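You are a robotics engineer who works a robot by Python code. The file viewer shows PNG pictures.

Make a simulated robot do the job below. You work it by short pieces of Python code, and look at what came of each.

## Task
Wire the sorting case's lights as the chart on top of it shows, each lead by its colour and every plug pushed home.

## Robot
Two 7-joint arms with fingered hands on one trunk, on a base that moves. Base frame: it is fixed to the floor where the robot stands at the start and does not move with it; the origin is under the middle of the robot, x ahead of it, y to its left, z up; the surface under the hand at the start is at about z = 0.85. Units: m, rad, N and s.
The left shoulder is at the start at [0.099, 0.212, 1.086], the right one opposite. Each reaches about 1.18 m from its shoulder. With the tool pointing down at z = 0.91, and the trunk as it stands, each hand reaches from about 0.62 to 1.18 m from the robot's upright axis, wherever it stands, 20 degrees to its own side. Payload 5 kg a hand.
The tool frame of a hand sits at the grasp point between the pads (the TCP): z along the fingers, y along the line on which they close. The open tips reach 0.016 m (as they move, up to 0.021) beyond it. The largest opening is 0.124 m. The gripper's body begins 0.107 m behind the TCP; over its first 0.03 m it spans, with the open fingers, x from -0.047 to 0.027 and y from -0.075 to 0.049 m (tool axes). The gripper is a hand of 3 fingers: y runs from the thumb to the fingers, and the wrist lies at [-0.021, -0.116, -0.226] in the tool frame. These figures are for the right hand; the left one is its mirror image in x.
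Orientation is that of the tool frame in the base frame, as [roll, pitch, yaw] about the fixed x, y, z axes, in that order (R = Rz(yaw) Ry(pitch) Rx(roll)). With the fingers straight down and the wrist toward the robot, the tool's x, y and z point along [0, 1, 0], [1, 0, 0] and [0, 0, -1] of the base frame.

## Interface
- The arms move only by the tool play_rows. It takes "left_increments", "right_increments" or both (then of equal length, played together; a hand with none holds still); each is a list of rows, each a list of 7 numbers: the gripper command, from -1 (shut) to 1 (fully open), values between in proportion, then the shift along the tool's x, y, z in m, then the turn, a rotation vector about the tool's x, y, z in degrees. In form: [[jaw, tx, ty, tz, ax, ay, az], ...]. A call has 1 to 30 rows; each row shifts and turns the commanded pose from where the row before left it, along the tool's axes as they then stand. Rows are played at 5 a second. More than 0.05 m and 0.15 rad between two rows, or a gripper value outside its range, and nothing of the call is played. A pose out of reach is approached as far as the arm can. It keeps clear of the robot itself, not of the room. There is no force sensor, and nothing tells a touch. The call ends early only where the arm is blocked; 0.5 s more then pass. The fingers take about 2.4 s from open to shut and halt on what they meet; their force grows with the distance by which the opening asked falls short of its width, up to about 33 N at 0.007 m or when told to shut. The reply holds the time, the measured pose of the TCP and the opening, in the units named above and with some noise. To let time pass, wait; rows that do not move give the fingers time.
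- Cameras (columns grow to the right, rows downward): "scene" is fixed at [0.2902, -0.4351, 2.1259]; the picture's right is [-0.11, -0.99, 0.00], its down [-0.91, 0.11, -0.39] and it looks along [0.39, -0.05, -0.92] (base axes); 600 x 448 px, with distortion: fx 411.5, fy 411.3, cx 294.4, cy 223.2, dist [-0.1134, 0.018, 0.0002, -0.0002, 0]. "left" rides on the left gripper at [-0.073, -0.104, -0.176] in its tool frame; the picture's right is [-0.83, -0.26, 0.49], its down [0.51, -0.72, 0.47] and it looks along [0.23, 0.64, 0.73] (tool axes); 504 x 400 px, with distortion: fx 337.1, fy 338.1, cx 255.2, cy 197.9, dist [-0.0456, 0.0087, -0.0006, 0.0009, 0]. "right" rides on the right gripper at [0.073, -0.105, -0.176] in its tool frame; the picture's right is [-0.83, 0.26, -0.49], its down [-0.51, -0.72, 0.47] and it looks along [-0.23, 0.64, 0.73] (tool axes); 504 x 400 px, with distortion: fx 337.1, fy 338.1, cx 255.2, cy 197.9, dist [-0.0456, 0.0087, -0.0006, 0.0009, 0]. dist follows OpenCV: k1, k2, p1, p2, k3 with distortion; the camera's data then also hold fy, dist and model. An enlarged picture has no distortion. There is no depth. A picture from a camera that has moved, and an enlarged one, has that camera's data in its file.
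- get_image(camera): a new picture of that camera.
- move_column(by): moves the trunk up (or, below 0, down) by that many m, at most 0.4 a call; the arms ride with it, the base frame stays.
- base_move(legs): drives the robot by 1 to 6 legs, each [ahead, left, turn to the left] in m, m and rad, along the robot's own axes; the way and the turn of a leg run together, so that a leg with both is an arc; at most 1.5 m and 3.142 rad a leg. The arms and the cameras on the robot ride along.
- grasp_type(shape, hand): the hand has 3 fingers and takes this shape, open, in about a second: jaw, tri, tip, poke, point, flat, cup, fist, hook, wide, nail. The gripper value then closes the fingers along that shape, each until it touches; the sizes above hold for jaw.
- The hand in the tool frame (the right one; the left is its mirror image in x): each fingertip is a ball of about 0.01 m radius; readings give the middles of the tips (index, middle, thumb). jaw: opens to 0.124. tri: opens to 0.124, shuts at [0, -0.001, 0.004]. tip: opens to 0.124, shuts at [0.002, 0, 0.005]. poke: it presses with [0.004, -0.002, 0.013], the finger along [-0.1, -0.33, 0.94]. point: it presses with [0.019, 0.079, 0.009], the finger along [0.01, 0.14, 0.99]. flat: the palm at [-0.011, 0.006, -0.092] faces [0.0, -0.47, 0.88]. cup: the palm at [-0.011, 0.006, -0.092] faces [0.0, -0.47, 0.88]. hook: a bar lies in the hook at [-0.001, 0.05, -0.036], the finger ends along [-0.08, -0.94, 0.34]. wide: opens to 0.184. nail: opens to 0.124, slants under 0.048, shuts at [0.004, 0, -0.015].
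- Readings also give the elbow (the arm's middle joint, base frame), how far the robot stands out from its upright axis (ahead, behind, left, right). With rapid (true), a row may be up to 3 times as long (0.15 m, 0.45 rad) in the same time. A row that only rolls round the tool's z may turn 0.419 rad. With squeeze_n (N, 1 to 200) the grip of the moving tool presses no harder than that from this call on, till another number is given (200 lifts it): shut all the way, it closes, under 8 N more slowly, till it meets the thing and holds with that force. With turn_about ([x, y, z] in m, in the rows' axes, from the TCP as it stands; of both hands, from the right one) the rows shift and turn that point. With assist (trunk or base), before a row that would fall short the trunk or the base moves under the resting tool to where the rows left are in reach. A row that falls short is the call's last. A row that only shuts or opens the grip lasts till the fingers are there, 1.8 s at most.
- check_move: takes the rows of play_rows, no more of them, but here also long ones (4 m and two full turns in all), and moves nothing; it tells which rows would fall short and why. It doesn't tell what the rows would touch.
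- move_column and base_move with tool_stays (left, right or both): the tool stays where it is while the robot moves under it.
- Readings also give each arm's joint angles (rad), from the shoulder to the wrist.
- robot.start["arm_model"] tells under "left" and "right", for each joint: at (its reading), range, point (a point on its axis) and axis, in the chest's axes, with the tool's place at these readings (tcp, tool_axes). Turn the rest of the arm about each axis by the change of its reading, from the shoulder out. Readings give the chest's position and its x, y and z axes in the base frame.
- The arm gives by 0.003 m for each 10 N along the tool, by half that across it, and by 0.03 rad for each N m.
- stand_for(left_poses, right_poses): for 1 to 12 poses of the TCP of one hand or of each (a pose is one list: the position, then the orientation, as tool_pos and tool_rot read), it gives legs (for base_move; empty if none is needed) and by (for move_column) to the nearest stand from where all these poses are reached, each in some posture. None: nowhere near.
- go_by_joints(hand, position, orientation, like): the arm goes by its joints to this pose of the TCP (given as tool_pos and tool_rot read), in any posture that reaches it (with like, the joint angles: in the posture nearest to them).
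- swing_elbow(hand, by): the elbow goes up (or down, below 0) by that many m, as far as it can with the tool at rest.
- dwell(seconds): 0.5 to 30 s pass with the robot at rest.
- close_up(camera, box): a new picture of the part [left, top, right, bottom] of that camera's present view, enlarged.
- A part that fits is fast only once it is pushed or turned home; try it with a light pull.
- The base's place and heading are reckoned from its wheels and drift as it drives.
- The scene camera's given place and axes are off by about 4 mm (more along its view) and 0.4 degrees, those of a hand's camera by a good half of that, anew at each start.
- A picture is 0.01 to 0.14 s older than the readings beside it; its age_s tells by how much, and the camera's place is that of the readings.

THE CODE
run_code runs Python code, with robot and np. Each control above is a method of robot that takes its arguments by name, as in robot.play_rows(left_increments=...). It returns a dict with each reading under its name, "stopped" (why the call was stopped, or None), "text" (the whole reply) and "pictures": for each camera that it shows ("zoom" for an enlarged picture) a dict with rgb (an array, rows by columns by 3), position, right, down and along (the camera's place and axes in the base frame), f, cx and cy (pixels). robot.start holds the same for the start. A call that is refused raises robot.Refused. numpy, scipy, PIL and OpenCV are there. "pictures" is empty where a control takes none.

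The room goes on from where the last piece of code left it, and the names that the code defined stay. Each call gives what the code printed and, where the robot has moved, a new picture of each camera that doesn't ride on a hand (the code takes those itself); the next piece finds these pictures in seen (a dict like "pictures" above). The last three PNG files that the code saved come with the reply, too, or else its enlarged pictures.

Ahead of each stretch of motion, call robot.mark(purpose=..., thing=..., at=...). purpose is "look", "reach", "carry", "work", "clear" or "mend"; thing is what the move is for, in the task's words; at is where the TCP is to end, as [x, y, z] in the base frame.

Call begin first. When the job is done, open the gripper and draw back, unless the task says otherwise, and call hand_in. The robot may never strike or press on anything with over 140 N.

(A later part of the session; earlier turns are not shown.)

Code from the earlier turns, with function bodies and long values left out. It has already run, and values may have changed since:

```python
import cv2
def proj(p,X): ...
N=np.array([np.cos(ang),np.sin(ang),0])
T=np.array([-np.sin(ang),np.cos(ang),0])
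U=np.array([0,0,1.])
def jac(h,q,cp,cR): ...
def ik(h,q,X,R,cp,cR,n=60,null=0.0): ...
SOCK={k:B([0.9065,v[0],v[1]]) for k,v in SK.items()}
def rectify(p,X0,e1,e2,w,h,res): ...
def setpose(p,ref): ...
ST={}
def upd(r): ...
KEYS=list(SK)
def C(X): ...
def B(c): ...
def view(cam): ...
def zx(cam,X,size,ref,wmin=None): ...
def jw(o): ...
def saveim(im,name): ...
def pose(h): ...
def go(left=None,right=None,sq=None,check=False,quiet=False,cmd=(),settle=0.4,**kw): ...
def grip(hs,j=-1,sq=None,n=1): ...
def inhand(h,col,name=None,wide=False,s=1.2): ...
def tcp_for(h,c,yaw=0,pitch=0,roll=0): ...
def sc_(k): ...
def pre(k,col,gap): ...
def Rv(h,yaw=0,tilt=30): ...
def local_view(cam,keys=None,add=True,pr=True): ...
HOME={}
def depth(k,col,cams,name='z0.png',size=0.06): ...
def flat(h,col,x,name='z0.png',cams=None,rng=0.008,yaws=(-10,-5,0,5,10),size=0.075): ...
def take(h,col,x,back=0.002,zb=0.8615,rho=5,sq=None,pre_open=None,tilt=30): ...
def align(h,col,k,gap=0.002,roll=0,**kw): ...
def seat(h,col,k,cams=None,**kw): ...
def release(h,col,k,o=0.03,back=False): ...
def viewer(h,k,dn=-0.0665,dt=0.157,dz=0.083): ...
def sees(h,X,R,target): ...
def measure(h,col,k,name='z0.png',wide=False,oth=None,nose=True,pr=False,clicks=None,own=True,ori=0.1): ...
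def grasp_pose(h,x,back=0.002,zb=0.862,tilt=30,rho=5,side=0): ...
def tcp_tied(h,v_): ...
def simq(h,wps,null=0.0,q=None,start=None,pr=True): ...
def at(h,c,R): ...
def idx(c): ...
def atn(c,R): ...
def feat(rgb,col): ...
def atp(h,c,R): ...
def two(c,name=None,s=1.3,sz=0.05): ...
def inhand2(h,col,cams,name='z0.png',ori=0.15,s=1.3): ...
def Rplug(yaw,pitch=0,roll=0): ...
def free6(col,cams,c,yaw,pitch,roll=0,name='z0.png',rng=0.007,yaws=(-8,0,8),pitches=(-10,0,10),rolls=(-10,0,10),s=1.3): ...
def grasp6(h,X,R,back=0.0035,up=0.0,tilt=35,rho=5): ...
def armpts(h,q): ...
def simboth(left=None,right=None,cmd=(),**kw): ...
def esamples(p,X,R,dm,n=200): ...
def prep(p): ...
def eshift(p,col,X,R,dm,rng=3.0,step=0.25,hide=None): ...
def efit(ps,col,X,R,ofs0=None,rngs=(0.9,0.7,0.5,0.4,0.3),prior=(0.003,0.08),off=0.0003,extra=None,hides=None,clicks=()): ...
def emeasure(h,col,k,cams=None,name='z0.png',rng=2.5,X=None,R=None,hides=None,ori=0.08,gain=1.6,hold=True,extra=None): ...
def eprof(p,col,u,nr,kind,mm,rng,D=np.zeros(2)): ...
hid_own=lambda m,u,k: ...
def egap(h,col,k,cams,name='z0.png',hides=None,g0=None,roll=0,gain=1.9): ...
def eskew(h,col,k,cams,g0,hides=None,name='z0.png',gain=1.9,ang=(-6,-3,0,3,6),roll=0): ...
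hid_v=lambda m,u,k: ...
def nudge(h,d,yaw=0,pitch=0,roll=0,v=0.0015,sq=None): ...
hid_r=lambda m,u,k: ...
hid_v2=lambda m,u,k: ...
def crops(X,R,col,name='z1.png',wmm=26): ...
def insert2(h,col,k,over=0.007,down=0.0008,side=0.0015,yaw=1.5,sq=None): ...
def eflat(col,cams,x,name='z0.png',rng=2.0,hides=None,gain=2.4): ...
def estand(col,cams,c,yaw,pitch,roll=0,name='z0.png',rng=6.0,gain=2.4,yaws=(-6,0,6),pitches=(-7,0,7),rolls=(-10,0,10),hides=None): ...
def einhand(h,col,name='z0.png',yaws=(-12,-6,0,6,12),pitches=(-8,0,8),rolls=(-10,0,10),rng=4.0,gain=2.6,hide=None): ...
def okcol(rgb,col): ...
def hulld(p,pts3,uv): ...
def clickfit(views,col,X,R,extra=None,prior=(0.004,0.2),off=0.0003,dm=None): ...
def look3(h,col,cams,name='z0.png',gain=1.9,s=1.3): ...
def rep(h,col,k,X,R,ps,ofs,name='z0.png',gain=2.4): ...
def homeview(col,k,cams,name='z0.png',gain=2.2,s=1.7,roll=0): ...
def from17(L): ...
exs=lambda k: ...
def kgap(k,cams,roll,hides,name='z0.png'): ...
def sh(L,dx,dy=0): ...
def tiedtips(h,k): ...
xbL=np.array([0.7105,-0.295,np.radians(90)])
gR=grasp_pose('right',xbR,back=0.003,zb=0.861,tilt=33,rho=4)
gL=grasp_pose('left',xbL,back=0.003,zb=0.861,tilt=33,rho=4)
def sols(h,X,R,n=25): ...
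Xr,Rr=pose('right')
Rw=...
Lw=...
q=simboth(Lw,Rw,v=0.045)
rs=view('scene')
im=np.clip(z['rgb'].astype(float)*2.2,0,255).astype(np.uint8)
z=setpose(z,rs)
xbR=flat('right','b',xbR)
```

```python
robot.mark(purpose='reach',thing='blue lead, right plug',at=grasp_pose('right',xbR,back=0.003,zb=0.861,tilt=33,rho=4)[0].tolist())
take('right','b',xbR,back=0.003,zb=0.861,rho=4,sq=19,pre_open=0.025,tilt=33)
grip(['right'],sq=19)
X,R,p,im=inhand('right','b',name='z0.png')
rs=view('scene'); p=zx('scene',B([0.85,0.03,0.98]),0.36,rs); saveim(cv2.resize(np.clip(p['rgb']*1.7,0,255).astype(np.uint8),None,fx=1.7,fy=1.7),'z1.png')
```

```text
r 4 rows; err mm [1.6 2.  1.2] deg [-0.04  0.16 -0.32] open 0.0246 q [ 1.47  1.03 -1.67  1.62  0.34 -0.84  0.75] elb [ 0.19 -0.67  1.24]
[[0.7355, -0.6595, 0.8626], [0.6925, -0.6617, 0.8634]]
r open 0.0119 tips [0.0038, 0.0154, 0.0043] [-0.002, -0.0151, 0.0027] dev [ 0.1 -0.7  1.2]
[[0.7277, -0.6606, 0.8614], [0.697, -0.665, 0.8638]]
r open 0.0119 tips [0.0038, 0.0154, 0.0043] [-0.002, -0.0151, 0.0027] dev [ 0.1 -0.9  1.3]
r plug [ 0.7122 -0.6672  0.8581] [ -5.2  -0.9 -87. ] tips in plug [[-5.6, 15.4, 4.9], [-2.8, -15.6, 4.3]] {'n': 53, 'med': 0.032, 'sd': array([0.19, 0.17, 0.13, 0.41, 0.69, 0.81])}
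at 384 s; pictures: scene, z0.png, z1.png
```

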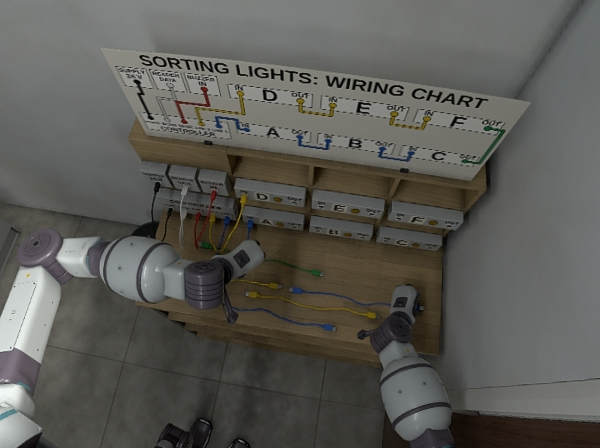

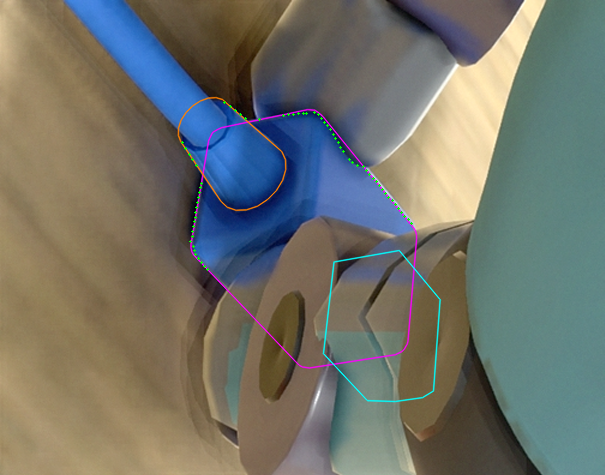

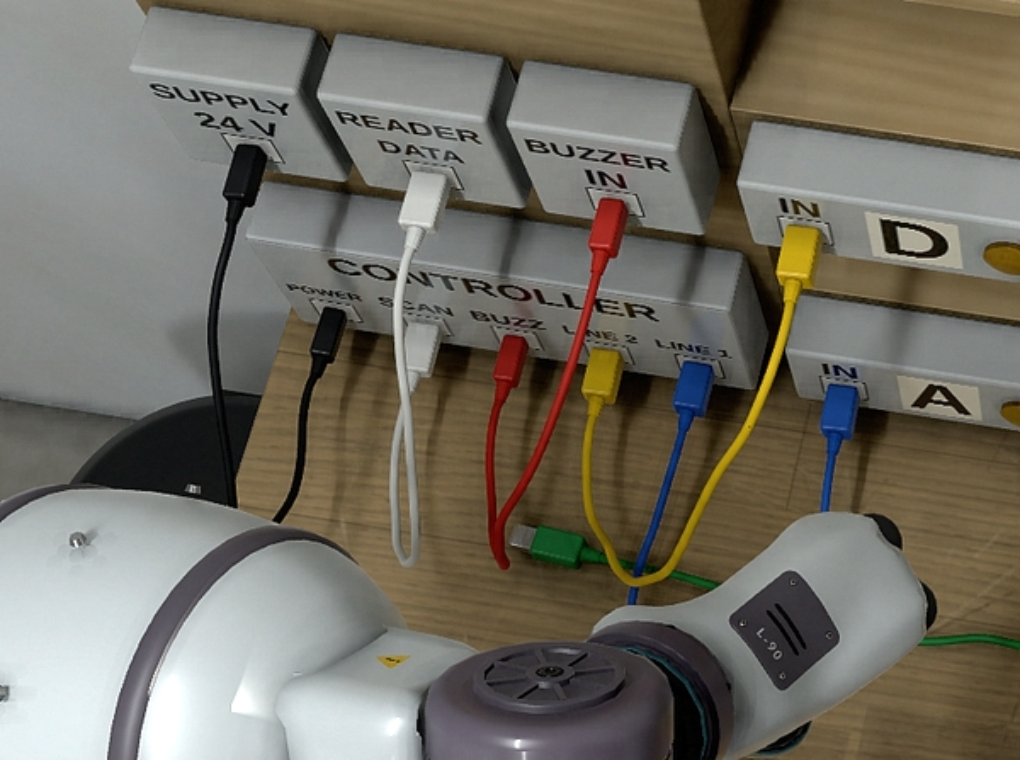

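```python
Xr,Rr=pose('right')
Rw=[(Xr+0.025*U,Rr),tcp_for('right',[0.735,-0.625,0.93],yaw=-45)]
gL=grasp_pose('left',xbL,back=0.003,zb=0.861,tilt=32,rho=4)
Lw=[at('left',[0.715,-0.20,1.0],Rv('left',62,25)),(gL[0]+0.03*U,gL[1])]
q=simboth(Lw,Rw,v=0.03); print(q)
go(left=Lw,right=Rw,v=0.03,check=True)
go(left=Lw+[gL],right=Rw+[Rw[-1]],v=0.03,check=True)
```

```text
1: gap 0.317(8,5) wall 0.027 chord 0.521 marg 0.32 0.89 q6 -1.69 -0.84
2: gap 0.293(12,5) wall 0.026 chord 0.500 marg 0.29 0.88 q6 -1.72 -0.85
3: gap 0.250(12,5) wall 0.025 chord 0.469 marg 0.24 0.87 q6 -1.77 -0.86
4: gap 0.209(12,5) wall 0.024 chord 0.441 marg 0.19 0.86 q6 -1.82 -0.87
5: gap 0.184(12,12) wall 0.018 chord 0.415 marg 0.15 0.85 q6 -1.86 -0.76
6: gap 0.154(12,12) wall 0.014 chord 0.390 marg 0.11 0.84 q6 -1.90 -0.65
7: gap 0.129(12,12) wall 0.011 chord 0.365 marg 0.07 0.85 q6 -1.94 -0.53
8: gap 0.111(12,12) wall 0.009 chord 0.342 marg 0.04 0.83 q6 -1.97 -0.42
9: gap 0.099(12,12) wall 0.007 chord 0.320 marg 0.01 0.74 q6 -1.99 -0.30
10: gap 0.094(12,12) wall 0.007 chord 0.302 marg 0.00! 0.56 q6 -2.01 -0.17
11: gap 0.094(12,12) wall 0.012 chord 0.291 marg 0.00! 0.29 q6 -2.01 -0.04
12: gap 0.093(12,7) wall 0.018 chord 0.288 marg 0.00! 0.14 q6 -2.01 0.04
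12: gap 0.093(12,7) wall 0.018 chord 0.288 marg 0.00! 0.14 q6 -2.01 0.04
{'left': array([ 1.3427,  0.0126, -1.4796,  1.3631,  0.2989, -2.0071,  1.266 ]), 'right': array([ 2.0793,  1.0335, -2.4217,  1.5976,  1.2802,  0.0358, -0.2777])}
12 rows: every row is in reach
left fingertips at the last pose, as now bent (base frame): [[0.63, -0.485, 0.89], [0.593, -0.496, 0.949], [0.582, -0.471, 0.889]]
right fingertips at the last pose, as now bent (base frame): [[0.553, -0.786, 0.932], [0.515, -0.778, 1.0], [0.528, -0.804, 0.932]]
13 rows: every row is in reach
left fingertips at the last pose, as now bent (base frame): [[0.631, -0.485, 0.86], [0.593, -0.496, 0.919], [0.583, -0.471, 0.859]]
right fingertips at the last pose, as now bent (base frame): [[0.554, -0.786, 0.932], [0.515, -0.778, 1.0], [0.528, -0.803, 0.932]]
at 384 s; pictures: scene
```

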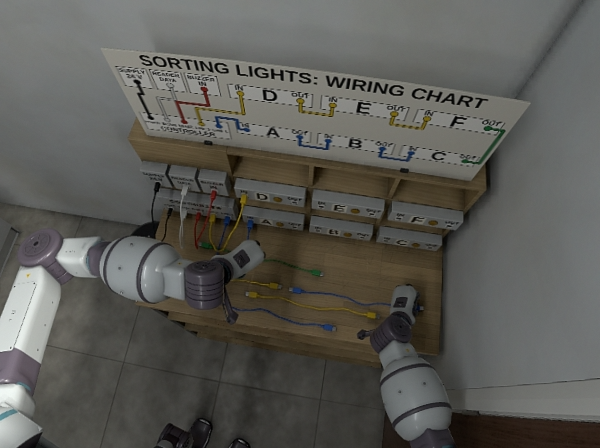

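```python
def qswing(h,by,q=None,X=None,R=None):
    cp=np.array(ST['chest position']); cR=np.array(ST['chest axes']).T
    q=np.array(q if q is not None else ST[h+'_joint angles'])
    if X is None: X,R=pose(h)
    z0=jac(h,q,cp,cR)[2][3][2]
    for i in range(400):
        t_,R_,P_,J=jac(h,q,cp,cR); nv=np.linalg.svd(J)[2][-1]
        dz=jac(h,q+1e-3*nv,cp,cR)[2][3][2]-P_[3][2]
        if (P_[3][2]-z0-by)*np.sign(by)>=0: break
        q=ik(h,q+0.02*nv*np.sign(dz*by),X,R,cp,cR,n=5)[0]
    return q
cin=tcp_for('right',pre('Cin','b',0.012))
for by in(-0.001,-0.1,-0.16):
    q0=qswing('right',by); print('by',by,q0.round(2))
    simq('right',[(Xr+0.025*U,Rr),tcp_for('right',[0.735,-0.62,0.94],yaw=-50,pitch=8),tcp_for('right',[0.80,-0.56,0.92],yaw=-20,pitch=4),cin],q=q0,null=0.002)
```

```text
by -0.001 [ 1.46  1.03 -1.66  1.62  0.33 -0.84  0.75]
r [ 0.712 -0.662  0.891] err 0.0000 margin 0.86 q [ 1.47  1.05 -1.63  1.65  0.37 -0.87  0.71] elb [ 0.18 -0.67  1.24] wrist [ 0.58 -0.56  1.08] cam [ 0.6  -0.51  0.99]
r [ 0.732 -0.617  0.949] err 0.0000 margin 0.59 q [ 1.82  1.12 -1.98  1.58  1.61 -0.26 -0.61] elb [ 0.17 -0.69  1.32] wrist [ 0.57 -0.65  1.14] cam [ 0.55 -0.58  1.06]
r [ 0.795 -0.559  0.928] err 0.0000 margin 0.59 q [ 1.48  0.94 -1.49  1.28  2.27 -0.67 -1.74] elb [ 0.23 -0.65  1.24] wrist [ 0.66 -0.66  1.12] cam [ 0.61 -0.61  1.03]
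r [ 0.863 -0.552  0.904] err 0.0000 margin 0.51 q [ 1.44  0.64 -1.32  0.73  2.35 -1.13 -2.24] elb [ 0.34 -0.57  1.19] wrist [ 0.76 -0.69  1.08] cam [ 0.7  -0.67  1.  ]
by -0.1 [ 1.    0.97 -1.01  1.62  0.3  -0.93  0.42]
r [ 0.712 -0.662  0.891] err 0.0000 margin 0.86 q [ 1.02  0.99 -1.    1.65  0.34 -0.96  0.4 ] elb [ 0.15 -0.65  1.14] wrist [ 0.58 -0.56  1.08] cam [ 0.6  -0.51  0.99]
r [ 0.732 -0.617  0.949] err 0.0000 margin 0.93 q [ 1.23  1.12 -1.17  1.58  1.4  -0.53 -0.65] elb [ 0.13 -0.68  1.22] wrist [ 0.57 -0.65  1.14] cam [ 0.55 -0.58  1.06]
r [ 0.795 -0.559  0.928] err 0.0000 margin 0.93 q [ 1.21  0.89 -1.04  1.28  1.94 -0.82 -1.61] elb [ 0.22 -0.64  1.17] wrist [ 0.66 -0.66  1.12] cam [ 0.61 -0.61  1.03]
r [ 0.863 -0.552  0.904] err 0.0000 margin 0.69 q [ 1.32  0.59 -0.96  0.73  2.04 -1.23 -2.17] elb [ 0.34 -0.56  1.16] wrist [ 0.76 -0.69  1.08] cam [ 0.7  -0.67  1.  ]
by -0.16 [ 0.81  0.87 -0.7   1.62  0.27 -0.98  0.22]
r [ 0.712 -0.662  0.891] err 0.0000 margin 0.86 q [ 0.83  0.88 -0.69  1.65  0.3  -1.01  0.21] elb [ 0.14 -0.62  1.08] wrist [ 0.58 -0.56  1.08] cam [ 0.6  -0.51  0.99]
r [ 0.732 -0.617  0.949] err 0.0000 margin 0.93 q [ 0.99  1.04 -0.82  1.58  1.31 -0.67 -0.71] elb [ 0.13 -0.66  1.16] wrist [ 0.57 -0.65  1.14] cam [ 0.55 -0.58  1.06]
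r [ 0.795 -0.559  0.928] err 0.0000 margin 1.07 q [ 1.08  0.83 -0.78  1.28  1.76 -0.94 -1.56] elb [ 0.22 -0.62  1.12] wrist [ 0.66 -0.66  1.12] cam [ 0.61 -0.61  1.03]
r [ 0.863 -0.552  0.904] err 0.0000 margin 0.69 q [ 1.27  0.56 -0.77  0.73  1.87 -1.29 -2.15] elb [ 0.34 -0.54  1.14] wrist [ 0.76 -0.69  1.08] cam [ 0.7  -0.67  1.  ]
at 384 s; pictures: none, as the robot has not moved
```

```python
robot.mark(purpose='carry',thing='blue lead to C IN',at=tcp_for('right',[0.735,-0.62,0.94],yaw=-50,pitch=8)[0].tolist())
go(right=[(Xr+0.03*U,Rr)],left=[at('left',[0.717,-0.17,1.03],Rv('left',56,24))],v=0.015)
r=upd(robot.swing_elbow(hand='right',by=-0.16)); print(r['text'][:200]); print(ST['right_joint angles'],C(ST['right_elbow']),ST['right_opening'])
X,R,p,im=inhand('right','b',name='z0.png')
Rw=[tcp_for('right',[0.735,-0.62,0.94],yaw=-50,pitch=8)]
Lw=[(gL[0]+0.03*U,gL[1])]
q=simboth(Lw,Rw,v=0.03); print(q)
go(left=Lw,right=Rw,v=0.03,check=True)
```

```text
l 4 rows; err mm [ 1.1 -1.   0.8] deg [ 0.1   0.16 -0.17] open 0.0289 q [ 1.4   0.5  -1.29  2.02  0.48 -1.76  0.82] elb [0.61 0.27 1.17]
r 4 rows; err mm [-1.   1.  -2.1] deg [0.17 0.21 0.11] open 0.0114 q [ 1.51  1.05 -1.68  1.66  0.38 -0.87  0.72] elb [ 0.18 -0.67  1.25]
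t: 387.2
left_tool_pos: [0.6442, -0.3576, 1.034]
left_tool_rot: [-3.137, -0.418, 0.716]
left_opening: 0.0289
left_shape: tip
left_fingertips: [[-0.0016, 0.0255, 0.0055], [0.0129, -0.0042, -0.0561], [0
[0.871, 0.918, -0.763, 1.658, 0.318, -1.005, 0.253] [ 0.1463 -0.6281  1.1035] 0.0113
r plug [ 0.7105 -0.6661  0.8862] [ -3.   -0.7 -89.7] tips in plug [[-4.2, 15.5, 4.5], [-2.2, -15.7, 3.9]] {'n': 51, 'med': 0.038, 'sd': array([0.19, 0.16, 0.12, 0.51, 0.54, 0.64])}
1: gap 0.249(12,5) wall 0.066 chord 0.465 marg 0.22 0.85 q6 -1.78 -0.98
2: gap 0.221(12,12) wall 0.059 chord 0.436 marg 0.17 0.85 q6 -1.83 -0.92
3: gap 0.177(12,12) wall 0.051 chord 0.400 marg 0.11 0.85 q6 -1.89 -0.83
4: gap 0.139(12,12) wall 0.043 chord 0.366 marg 0.06 0.86 q6 -1.94 -0.76
5: gap 0.112(12,12) wall 0.037 chord 0.334 marg 0.02 0.88 q6 -1.98 -0.70
6: gap 0.097(12,12) wall 0.033 chord 0.307 marg 0.00! 0.91 q6 -2.01 -0.67
7: gap 0.095(12,12) wall 0.031 chord 0.289 marg 0.00! 0.94 q6 -2.01 -0.68
8: gap 0.097(12,12) wall 0.029 chord 0.284 marg 0.00! 0.95 q6 -2.01 -0.69
8: gap 0.097(12,12) wall 0.029 chord 0.284 marg 0.00! 0.95 q6 -2.01 -0.69
{'left': array([ 1.338 ,  0.0129, -1.4752,  1.3644,  0.2927, -2.0071,  1.2626]), 'right': array([ 1.0571,  1.0534, -0.8929,  1.5621,  1.3788, -0.688 , -0.7835])}
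8 rows: every row is in reach
left fingertips at the last pose, as now bent (base frame): [[0.63, -0.485, 0.891], [0.592, -0.495, 0.949], [0.582, -0.47, 0.889]]
right fingertips at the last pose, as now bent (base frame): [[0.557, -0.784, 0.945], [0.526, -0.78, 1.018], [0.53, -0.799, 0.944]]
at 387 s; pictures: scene, z0.png
```

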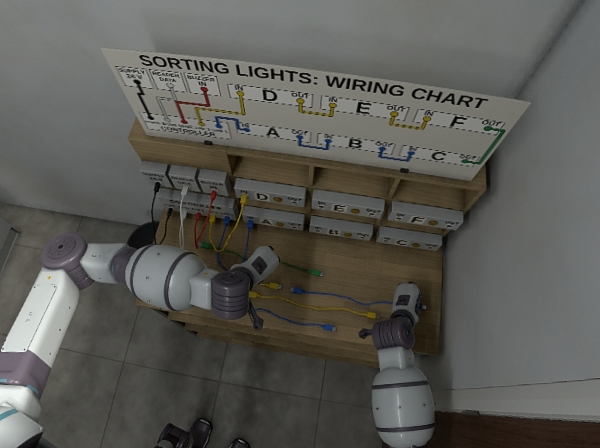

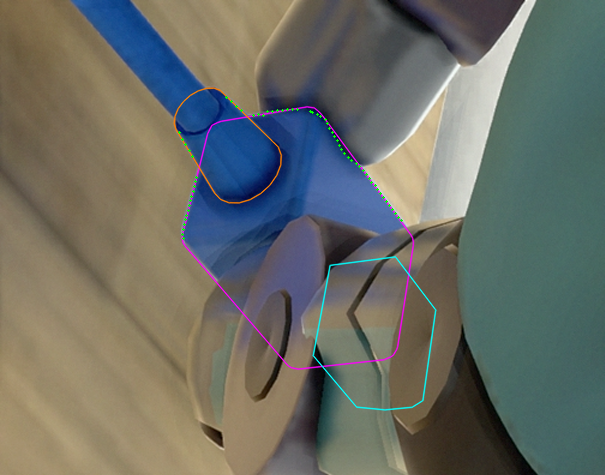

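```python
robot.mark(purpose='reach',thing='blue lead, left plug',at=gL[0].tolist())
go(left=Lw,right=Rw,v=0.028)
xbL=flat('left','b',xbL,rng=0.02,yaws=(-20,-10,0,10,20),size=0.09)
```

```text
l 9 rows; err mm [0.2 2.  0.7] deg [ 0.07  0.11 -0.1 ] open 0.0289 q [ 1.38  0.02 -1.52  1.37  0.36 -2.01  1.3 ] elb [0.58 0.04 1.13]
r 9 rows; err mm [ 1.8 -0.1  0.3] deg [-0.01  0.01 -0.18] open 0.0103 q [ 1.05  1.05 -0.87  1.57  1.37 -0.7  -0.78] elb [ 0.13 -0.66  1.17]
flat b [ 0.7124 -0.2946] 78.9 128 0.99
at 390 s; pictures: scene, z0.png
```

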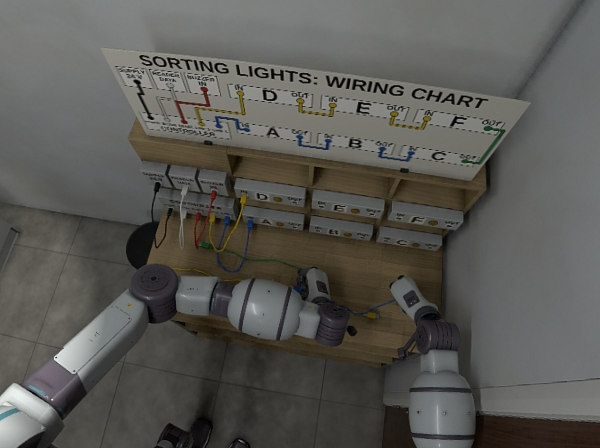

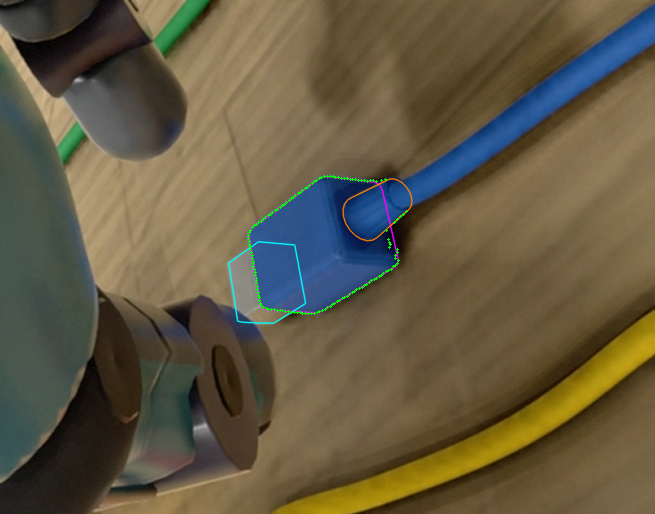

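```python
Xg,Rg=grasp_pose('left',xbL,back=0.0025,zb=0.8605,tilt=32,rho=4)
go(left=[(Xg,Rg)],v=0.016,check=True)
take('left','b',xbL,back=0.0025,zb=0.8605,rho=4,sq=19,pre_open=0.025,tilt=32)
grip(['left'],sq=19)
a=inhand('left','b')[3]; b=inhand('right','b')[3]; saveim(np.hstack([a,b]),'z0.png')
```

```text
2 rows: every row is in reach
left fingertips at the last pose, as now bent (base frame): [[0.629, -0.49, 0.86], [0.59, -0.493, 0.918], [0.584, -0.467, 0.858]]
l 5 rows; err mm [ 0.9 -2.2  2.7] deg [-0.16  0.02 -0.34] open 0.0226 q [ 1.36  0.07 -1.58  1.44  0.31 -1.87  1.22] elb [0.58 0.07 1.12]
[[0.7361, -0.3048, 0.8628], [0.6946, -0.295, 0.864]]
l open 0.0126 tips [-0.0033, 0.0137, 0.0053] [0.0017, -0.0146, 0.0035] dev [-0.1 -3.   1.2]
[[0.7254, -0.3052, 0.8603], [0.6981, -0.2963, 0.8624]]
l open 0.0115 tips [-0.0033, 0.0137, 0.0053] [0.0017, -0.0146, 0.0035] dev [-0.2 -3.   1.2]
l plug [ 0.7127 -0.2967  0.8575] [ 4.8  0.2 70.8] tips in plug [[-4.0, -14.4, 4.0], [-4.6, 14.4, 3.7]] {'n': 53, 'med': 0.036, 'sd': array([0.18, 0.18, 0.15, 0.35, 0.2 , 0.2 ])}
r plug [ 0.7371 -0.6203  0.9402] [  1.1   6.8 -48.3] tips in plug [[-4.3, 15.3, 4.8], [-1.8, -15.6, 4.1]] {'n': 61, 'med': 0.025, 'sd': array([0.19, 0.16, 0.13, 0.34, 0.48, 0.53])}
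at 393 s; pictures: scene, z0.png
```

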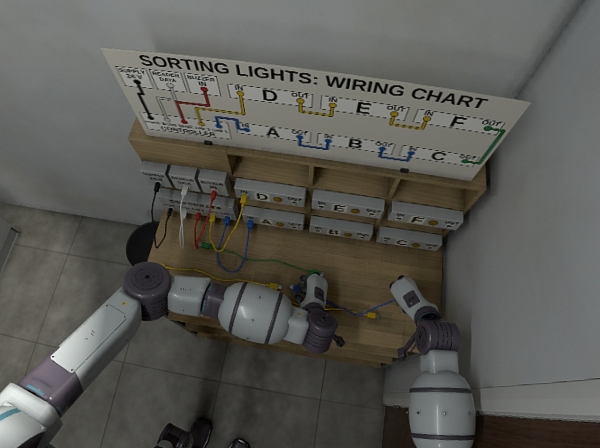

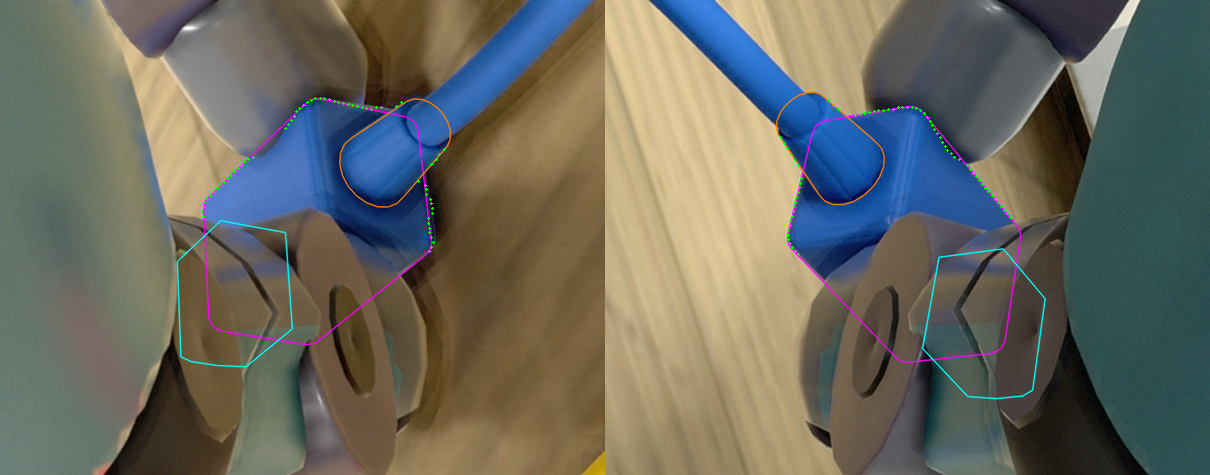

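```python
Xl,Rl=pose('left')
vw=viewer('left','Cin'); print(sees('left',*vw,SOCK['Cin']-0.01*N))
Lw=[(Xl+0.03*U,Rl),at('left',[0.77,-0.335,0.96],Rv('left',35,30)),vw]
Rw=[tcp_for('right',[0.755,-0.595,0.935],yaw=-40,pitch=6),tcp_for('right',[0.81,-0.555,0.915],yaw=-14,pitch=3),tcp_for('right',pre('Cin','b',0.012))]
q=simboth(Lw,Rw,v=0.025); print(q)
go(left=Lw,right=Rw,v=0.025,check=True)
```

```text
clear 11 mm, px 256,182, dist 0.39, az -52, el 31
1: gap 0.123(12,12) wall 0.031 chord 0.291 marg 0.13 0.96 q6 -1.88 -0.71
2: gap 0.112(12,12) wall 0.035 chord 0.277 marg 0.11 0.98 q6 -1.89 -0.73
3: gap 0.110(12,12) wall 0.039 chord 0.264 marg 0.11 1.01 q6 -1.89 -0.76
4: gap 0.122(12,12) wall 0.042 chord 0.255 marg 0.17 1.05 q6 -1.84 -0.78
5: gap 0.119(8,8) wall 0.043 chord 0.245 marg 0.24 1.08 q6 -1.77 -0.82
6: gap 0.110(8,8) wall 0.044 chord 0.237 marg 0.31 1.12 q6 -1.70 -0.85
7: gap 0.103(8,8) wall 0.044 chord 0.228 marg 0.40 1.12 q6 -1.61 -0.89
8: gap 0.097(8,8) wall 0.044 chord 0.221 marg 0.49 1.07 q6 -1.52 -0.94
9: gap 0.093(8,8) wall 0.043 chord 0.216 marg 0.58 1.02 q6 -1.42 -0.99
10: gap 0.091(8,8) wall 0.042 chord 0.212 marg 0.66 0.97 q6 -1.32 -1.04
11: gap 0.087(9,8) wall 0.042 chord 0.208 marg 0.68 0.93 q6 -1.23 -1.07
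12: gap 0.081(9,8) wall 0.040 chord 0.203 marg 0.69 0.89 q6 -1.12 -1.11
13: gap 0.074(9,8) wall 0.036 chord 0.198 marg 0.70 0.85 q6 -1.02 -1.15
14: gap 0.067(9,8) wall 0.032 chord 0.191 marg 0.69 0.81 q6 -0.92 -1.20
15: gap 0.061(9,8) wall 0.028 chord 0.185 marg 0.69 0.77 q6 -0.82 -1.24
16: gap 0.057(9,8) wall 0.026 chord 0.181 marg 0.68 0.74 q6 -0.77 -1.27
17: gap 0.056(9,8) wall 0.025 chord 0.179 marg 0.67 0.73 q6 -0.75 -1.28
17: gap 0.056(9,8) wall 0.025 chord 0.179 marg 0.67 0.73 q6 -0.75 -1.28
{'left': array([ 1.62  ,  0.2713, -1.5817,  1.3831,  0.9316, -0.754 , -0.13  ]), 'right': array([ 1.2803,  0.5643, -0.8004,  0.7615,  1.8314, -1.2772, -2.1207])}
17 rows: every row is in reach
left fingertips at the last pose, as now bent (base frame): [[0.702, -0.615, 0.971], [0.684, -0.591, 1.044], [0.713, -0.588, 0.975]]
right fingertips at the last pose, as now bent (base frame): [[0.69, -0.746, 0.9], [0.658, -0.763, 0.971], [0.685, -0.777, 0.9]]
at 393 s; pictures: scene
```

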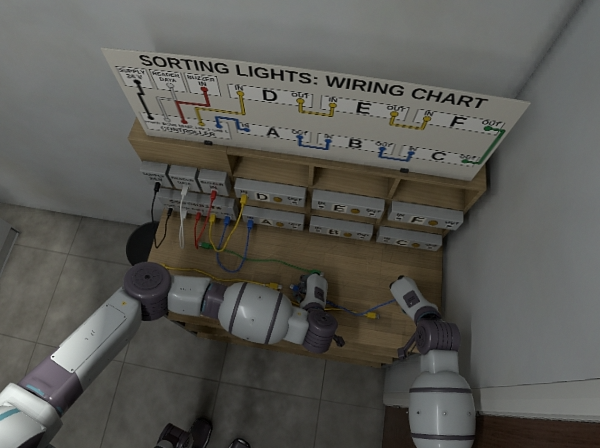

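```python
robot.mark(purpose='carry',thing='blue plug to C IN',at=Rw[-1][0].tolist())
go(left=Lw,right=Rw,v=0.025)
X,R=measure('right','b','Cin',pr=True)
```

```text
l 17 rows; err mm [ 0.5  1.8 -3.3] deg [ 0.18  0.08 -0.02] open 0.0095 q [ 1.65  0.27 -1.63  1.38  0.94 -0.73 -0.1 ] elb [0.64 0.15 1.25]
r 17 rows; err mm [ 0.1 -2.1 -0.5] deg [-0.19 -0.07  0.11] open 0.0109 q [ 1.28  0.57 -0.8   0.77  1.84 -1.28 -2.12] elb [ 0.34 -0.55  1.14]
   right tie Ein[ 0.5 -0.1] Aout[ 0.7 -0.8] Bin[ 0.5 -0.9] bad []
  own [-3.2  0.2  2.1] tip [-12.9  -1.8   1.1] 54
   left tie Fout[-3.1  0.1] Bin[-0.3 -1.3] Bout[-1.7 -1.6] Cin[-2.3 -1.5] bad []
  two [-2.1 -0.3  2.3] tip [-10.    0.5  -0.7] [81, 49] 100
  nose 1 shift mm [0.2 0.4] score 0.4 0.31
r Cin plug [-3.   0.4  2.9] tip-sock [-9.9  1.  -1.2] tips [[-5.8, 13.6, 5.9], [-6.2, -18.4, 5.3]] [82, 108] 131 [-0.2 -0.2 -0.2  0.1]
at 397 s; pictures: scene, z0.png
```

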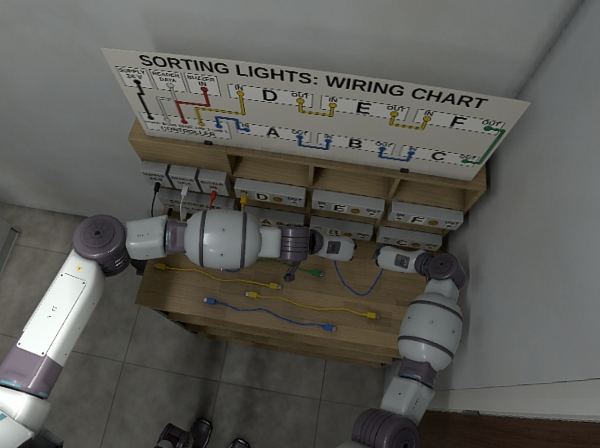

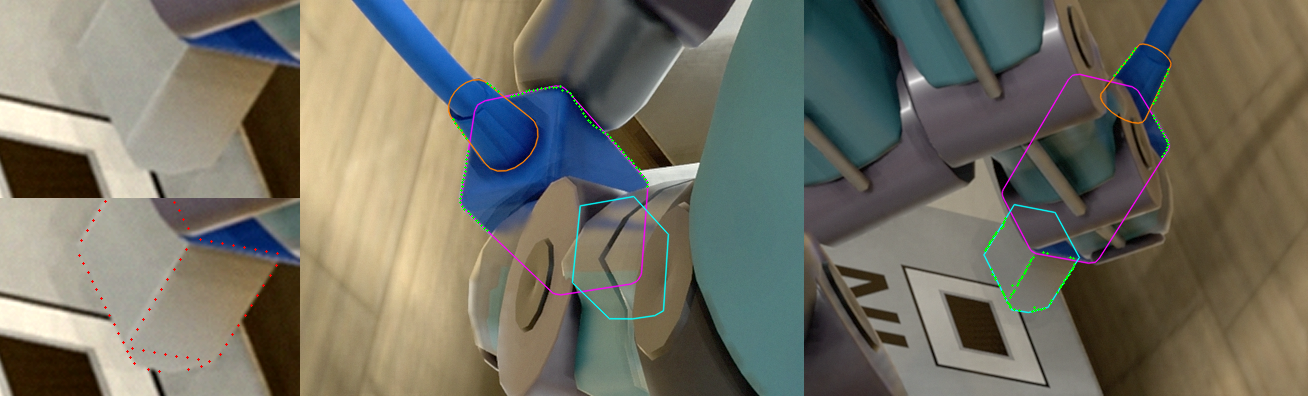

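```python
for k in KEYS: print(k,sc_(k).round(4),end='; ')
```

```text
SUP [0.9065 0.1504 1.076 ]; READ [0.9065 0.0643 1.076 ]; BZR [ 0.9065 -0.0218  1.076 ]; Din [ 0.9065 -0.1109  1.076 ]; Dout [ 0.9065 -0.2548  1.076 ]; Ein [ 0.9065 -0.331   1.076 ]; Eout [ 0.9065 -0.475   1.076 ]; Fin [ 0.9065 -0.5511  1.076 ]; Fout [ 0.9065 -0.6951  1.076 ]; POW [0.9065 0.1625 0.8959]; SCAN [0.9065 0.1134 0.8959]; BUZZ [0.9065 0.0643 0.8959]; L2 [0.9065 0.0154 0.8959]; L1 [ 0.9065 -0.0337  0.8959]; Ain [ 0.9065 -0.1108  0.8959]; Aout [ 0.9065 -0.2548  0.8959]; Bin [ 0.9065 -0.331   0.8959]; Bout [ 0.9065 -0.475   0.8959]; Cin [ 0.9065 -0.5512  0.8959]; Cout [ 0.9065 -0.6952  0.8959];
at 397 s; pictures: none, as the robot has not moved
```

```python
ok=align('right','b','Cin',gap=0.0025,pr=True); print(ok)
```

```text
r 2 rows; err mm [-0.4  1.   0.6] deg [ 0.15 -0.23 -0.09] open 0.0108 q [ 1.27  0.56 -0.8   0.74  1.88 -1.24 -2.11] elb [ 0.34 -0.55  1.14]
   right tie Ein[0.6 0.5] Aout[ 1.1 -0.1] Bin[ 0.7 -0.2] bad []
  own [-0.  -1.  -2.4] tip [-5.9 -2.5  2.2] 54
   left tie Fout[-3.4 -0.1] Bin[-0.3 -1.5] Bout[-1.7 -1.9] Cin[-2.4 -1.7] bad []
  two [ 1.4 -0.5 -1.2] tip [-3.3  0.2  0.2] [79, 51] 95
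  nose 1 shift mm [0.6 0.6] score 0.61 0.52
r Cin plug [ 1.1 -0.1 -0.2] tip-sock [-3.1  0.9 -0.2] tips [[-5.6, 13.7, 6.5], [-6.0, -18.3, 6.4]] [80, 113] 136 [-0.1 -0.  -0.1  0.1]
True
at 398 s; pictures: scene, z0.png
```

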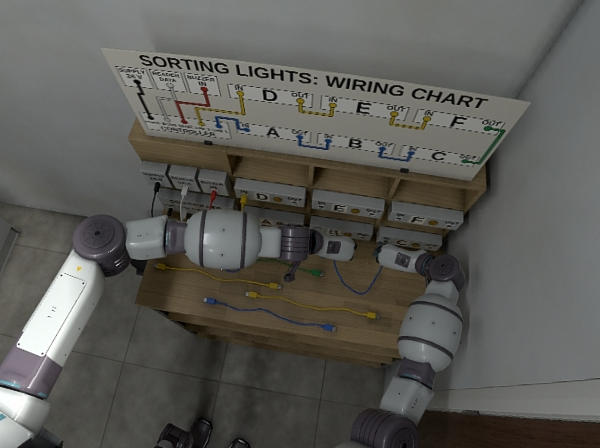

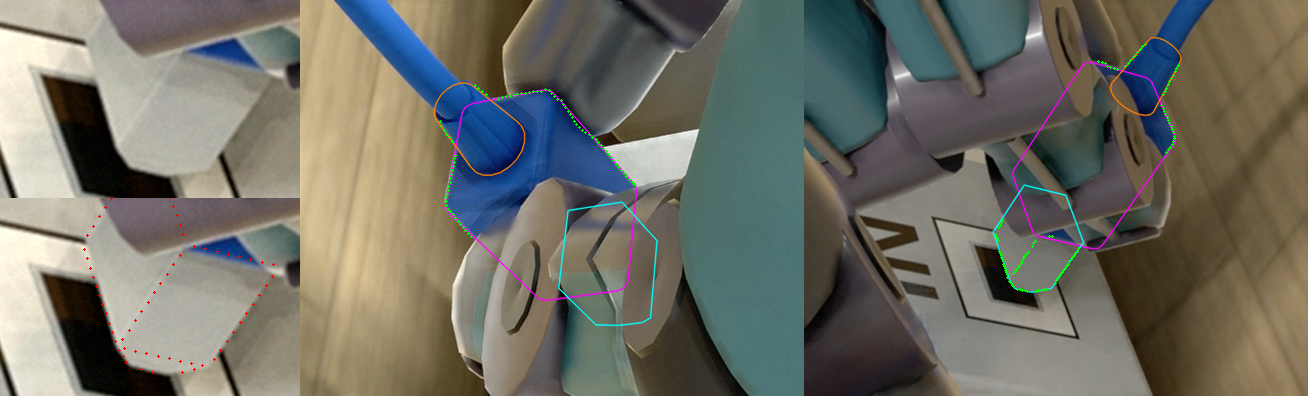

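```python
vr=local_view('right',pr=False,add=False); vl=local_view('left',pr=False,add=False)
saveim(np.hstack([cv2.resize(np.clip(v['rgb']*1.5,0,255).astype(np.uint8),None,fx=1.4,fy=1.4) for v in(vr,vl)]),'z0.png')
```

```text
at 398 s; pictures: z0.png
```

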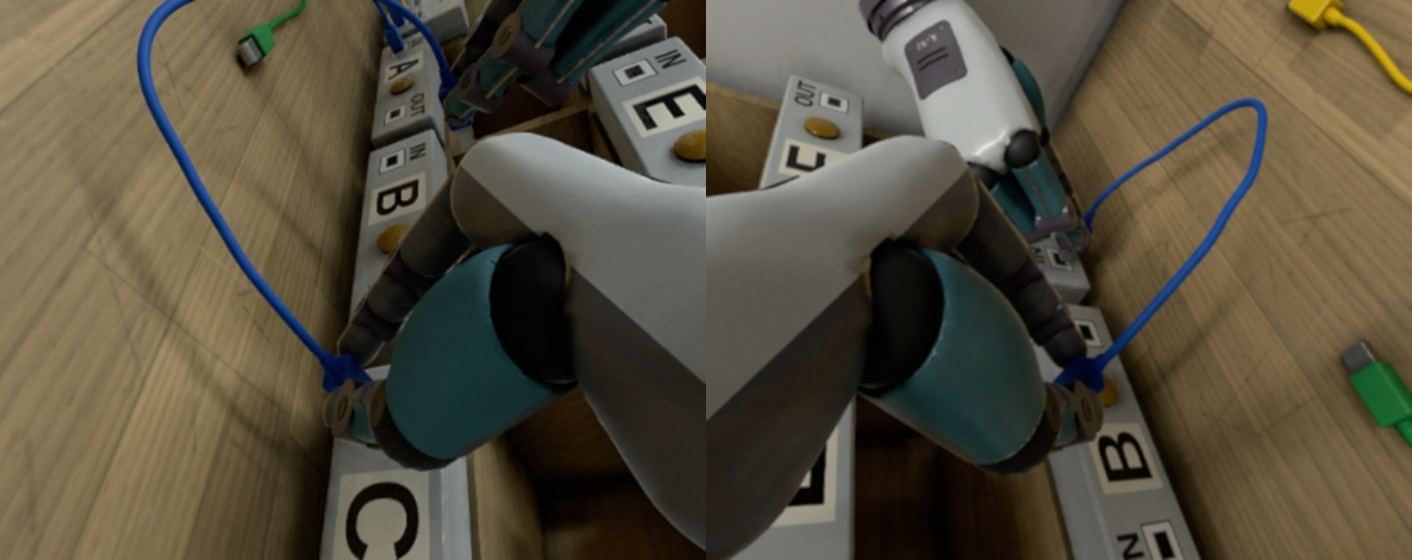

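```python
def labelview(cam,m,ref,res=0.00015):
    c=SOCK[m+'in']-0.047*T
    p=zx(cam,c,0.075,ref) 
    if p is None: p=ref
    im,xs,ys=rectify(p,c,-T,-U,0.07,0.07,res); return im,xs,ys
ims=[labelview('left','B',vl)[0],labelview('right','B',vr)[0],labelview('right','C',vr)[0]]
saveim(np.hstack([np.clip(i*1.6,0,255).astype(np.uint8) for i in ims]),'z0.png')
```

```text
at 398 s; pictures: z0.png
```

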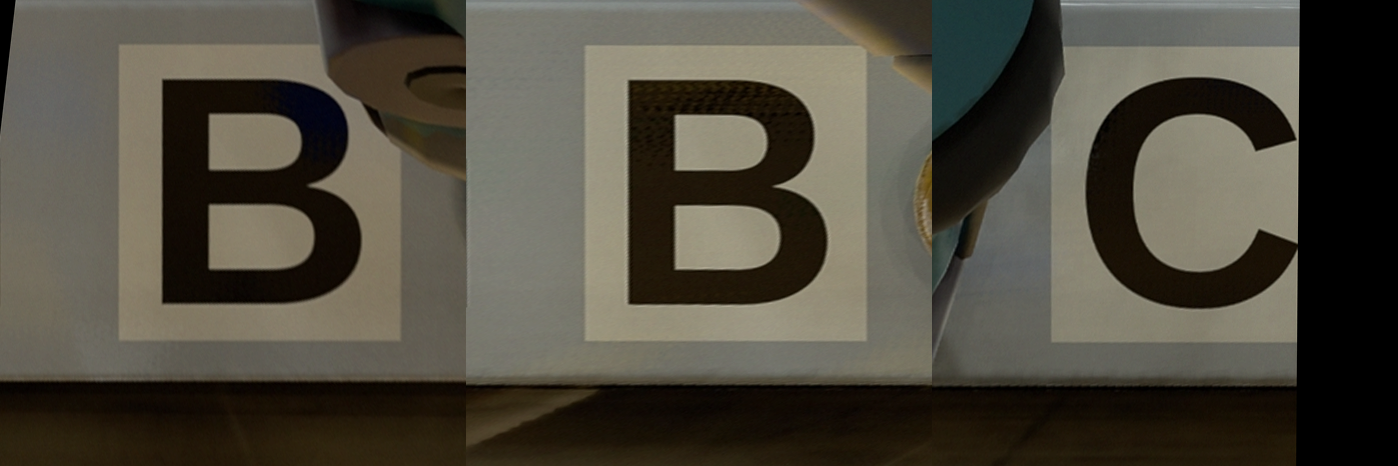

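```python
g=seat('right','b','Cin',over=0.0075,down=0.0014); print(g)
```

```text
r 8 rows; err mm [-3.5 -0.2  2. ] deg [-0.09  0.16  0.06] open 0.0119 q [ 1.33  0.5  -0.8   0.59  1.87 -1.28 -2.17] elb [ 0.37 -0.53  1.15]
Cin gap mm 0.22 each [0.0, -0.4] [ 1.3 -0.  -0.1] [63, 74] 86 [-0.   0.1  0.2 -0.2]
r 3 rows; err mm [ 3.6  0.5 -0.4] deg [-0.06 -0.09 -0.02] open 0.0109 q [ 1.31  0.52 -0.8   0.65  1.87 -1.26 -2.15] elb [ 0.36 -0.53  1.15]
Cin gap mm 0.47 each [0.4, 0.4] [-0.8 -1.2 -1.2] [54, 76] 70 [ 0.1  0.   0.1 -0.1]
0.0004719289418078972
at 402 s; pictures: scene, z1.png
```

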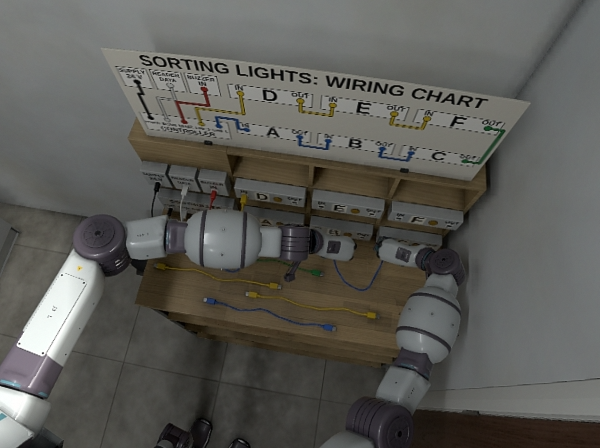

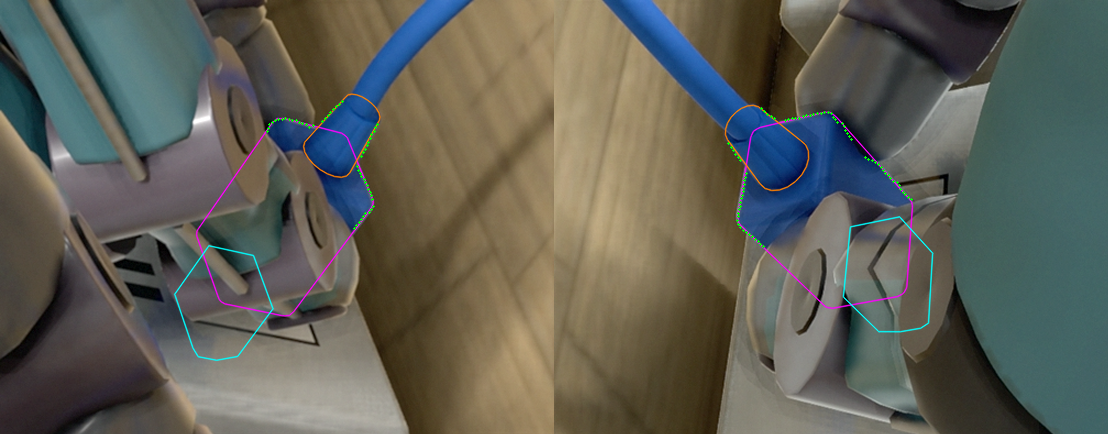

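```python
X,R=inhand2('left','b',['left','right'],name='z0.png')
Xr,Rr=pose('right')
for c,yaw,tilt in(([0.835,-0.565,1.02],0,33),([0.835,-0.575,1.03],-5,33),([0.83,-0.58,1.0],-8,35),([0.84,-0.57,1.05],0,28)):
    vw=at('right',c,Rv('right',yaw,tilt)); print(c,yaw,tilt,sees('right',*vw,SOCK['Bout']-0.005*N))
    Rw=[(Xr-0.035*Rr[:,2],Rr),vw]; Lw=[tcp_for('left',[0.845,-0.41,0.96]),tcp_for('left',pre('Bout','b',0.012))]
    simboth(Lw,Rw,v=0.04)
```

```text
l plug [ 0.8491 -0.3916  0.9646] [ 6.   1.3 -3.9] tips in plug [[-5.7, -14.8, 4.9], [-5.9, 16.0, 6.3]] {'n': [82, 77], 'inl': 125, 'off': array([-0.1, -0.5, -0.1,  0.4])}
[0.835, -0.565, 1.02] 0 33 clear 22 mm, px 204,236, dist 0.38, az 41, el 38
1: gap 0.056(9,8) wall 0.019 chord 0.172 marg 0.68 0.67 q6 -0.72 -1.26
2: gap 0.040(9,9) wall 0.017 chord 0.147 marg 0.66 0.75 q6 -0.70 -1.26
3: gap 0.013(9,9) wall 0.022 chord 0.125 marg 0.61 0.74 q6 -0.67 -1.26
4: gap 0.008(8,9) wall 0.028 chord 0.134 marg 0.53 0.72 q6 -0.61 -1.28
5: gap 0.024(8,9) wall 0.030 chord 0.151 marg 0.49 0.71 q6 -0.58 -1.30
5: gap 0.024(8,9) wall 0.030 chord 0.151 marg 0.49 0.71 q6 -0.58 -1.30
[0.835, -0.575, 1.03] -5 33 clear 27 mm, px 198,221, dist 0.39, az 39, el 39
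1: gap 0.056(9,8) wall 0.019 chord 0.171 marg 0.68 0.67 q6 -0.72 -1.26
2: gap 0.037(9,9) wall 0.018 chord 0.145 marg 0.66 0.76 q6 -0.70 -1.25
3: gap 0.016(9,9) wall 0.024 chord 0.127 marg 0.60 0.78 q6 -0.67 -1.23
4: gap 0.018(8,9) wall 0.028 chord 0.144 marg 0.53 0.77 q6 -0.61 -1.23
5: gap 0.036(8,9) wall 0.029 chord 0.164 marg 0.49 0.77 q6 -0.58 -1.24
5: gap 0.036(8,9) wall 0.029 chord 0.164 marg 0.49 0.77 q6 -0.58 -1.24
[0.83, -0.58, 1.0] -8 35 clear 22 mm, px 218,210, dist 0.37, az 37, el 34
1: gap 0.056(9,8) wall 0.019 chord 0.172 marg 0.68 0.67 q6 -0.72 -1.26
2: gap 0.041(9,9) wall 0.018 chord 0.148 marg 0.67 0.76 q6 -0.70 -1.25
3: gap 0.014(9,9) wall 0.026 chord 0.128 marg 0.61 0.82 q6 -0.67 -1.19
4: gap 0.007(8,9) wall 0.031 chord 0.132 marg 0.53 0.85 q6 -0.61 -1.15
5: gap 0.014(8,9) wall 0.029 chord 0.145 marg 0.49 0.86 q6 -0.58 -1.14
5: gap 0.014(8,9) wall 0.029 chord 0.145 marg 0.49 0.86 q6 -0.58 -1.14
[0.84, -0.57, 1.05] 0 28 clear 25 mm, px 193,238, dist 0.40, az 43, el 44
1: gap 0.057(9,8) wall 0.019 chord 0.173 marg 0.68 0.66 q6 -0.72 -1.26
2: gap 0.044(9,9) wall 0.017 chord 0.150 marg 0.67 0.75 q6 -0.70 -1.26
3: gap 0.020(9,9) wall 0.019 chord 0.131 marg 0.63 0.72 q6 -0.68 -1.29
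4: gap 0.017(8,9) wall 0.022 chord 0.132 marg 0.58 0.68 q6 -0.65 -1.33
5: gap 0.037(8,9) wall 0.024 chord 0.161 marg 0.51 0.63 q6 -0.60 -1.38
6: gap 0.054(8,11) wall 0.025 chord 0.179 marg 0.49 0.60 q6 -0.58 -1.40
6: gap 0.054(8,11) wall 0.025 chord 0.179 marg 0.49 0.60 q6 -0.58 -1.40
at 402 s; pictures: z0.png
```

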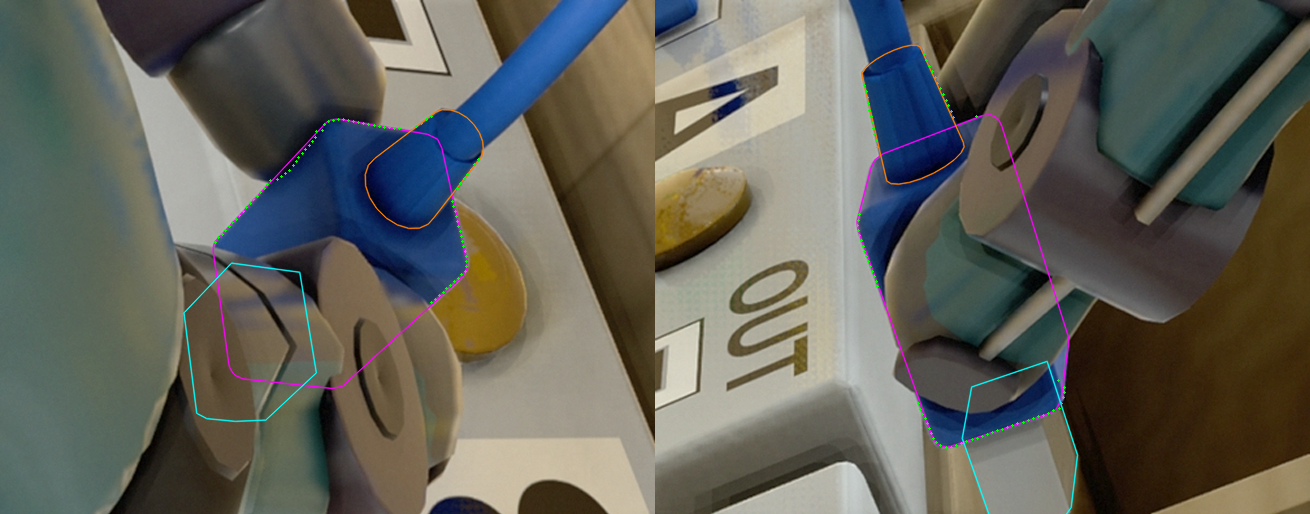

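```python
vw=at('right',[0.84,-0.572,1.035],Rv('right',0,31)); print(sees('right',*vw,SOCK['Bout']-0.005*N))
Xr,Rr=release('right','b','Cin',o=0.026)
Xl,Rl=pose('left')
Rw=[(Xr-0.035*Rr[:,2],Rr),at('right',[0.845,-0.565,1.0],Rv('right',0,33)),vw]
Lw=[tcp_for('left',[0.849,-0.393,0.960],roll=4,yaw=-3),tcp_for('left',[0.852,-0.415,0.935]),tcp_for('left',pre('Bout','b',0.012))]
simboth(Lw,Rw,v=0.022)
robot.mark(purpose='carry',thing='blue plug to B OUT',at=Lw[-1][0].tolist())
go(left=Lw,right=Rw,v=0.022)
depth('Cin','b',['right','left'],name='z1.png')
X,R=measure('left','b','Bout',pr=True)
```

```text
clear 25 mm, px 197,232, dist 0.39, az 43, el 41
1: gap 0.059(9,8) wall 0.020 chord 0.177 marg 0.68 0.64 q6 -0.72 -1.26
2: gap 0.059(9,8) wall 0.019 chord 0.171 marg 0.68 0.72 q6 -0.72 -1.26
3: gap 0.053(9,9) wall 0.018 chord 0.165 marg 0.68 0.75 q6 -0.70 -1.26
4: gap 0.045(9,9) wall 0.022 chord 0.160 marg 0.68 0.74 q6 -0.69 -1.27
5: gap 0.046(9,9) wall 0.026 chord 0.160 marg 0.66 0.73 q6 -0.68 -1.28
6: gap 0.043(8,9) wall 0.029 chord 0.162 marg 0.64 0.71 q6 -0.66 -1.30
7: gap 0.038(8,9) wall 0.026 chord 0.163 marg 0.60 0.69 q6 -0.64 -1.32
8: gap 0.037(8,9) wall 0.024 chord 0.164 marg 0.54 0.67 q6 -0.61 -1.34
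9: gap 0.040(8,9) wall 0.023 chord 0.166 marg 0.50 0.66 q6 -0.59 -1.35
10: gap 0.041(8,9) wall 0.023 chord 0.167 marg 0.48 0.65 q6 -0.58 -1.36
10: gap 0.041(8,9) wall 0.023 chord 0.167 marg 0.48 0.65 q6 -0.58 -1.36
l 10 rows; err mm [-0.4 -0.1  2.3] deg [ 0.15 -0.08 -0.02] open 0.0108 q [ 1.53  0.08 -1.6   1.09  0.78 -0.58 -0.01] elb [0.61 0.06 1.19]
r 10 rows; err mm [ 0.1 -1.7 -2.5] deg [ 0.01 -0.06 -0.03] open 0.0273 q [ 1.37  0.72 -0.84  1.04  1.79 -1.35 -1.92] elb [ 0.31 -0.6   1.19]
Cin gap mm 0.49 each [0.4, 0.4] [-0.7 -0.9 -1.1] [160, 32] 133 [ 0.  -0.1  0.   0.1]
   left tie Fout[0.3 0.1] Cout[0.5 0.2] bad []
  own [ 1.6  0.1 -4.3] tip [-14.2  -1.1   3.7] 57
   right tie Dout[ 1.5 -0.8] Bout[ 0.9 -1.9] Cin[ 0.7 -2. ] bad []
  two [ 0.5 -1.  -3.5] tip [-12.7  -1.6   3.3] [73, 30] 76
  nose 1 shift mm [-0.4  0.2] score 0.44 0.44
l Bout plug [ 0.7 -0.5 -4.1] tip-sock [-12.7  -2.1   3. ] tips [[-4.5, -14.1, 5.5], [-5.7, 16.2, 5.7]] [73, 69] 104 [ 0.  -0.1  0.1 -0.1]
at 406 s; pictures: scene, z1.png, z0.png
```

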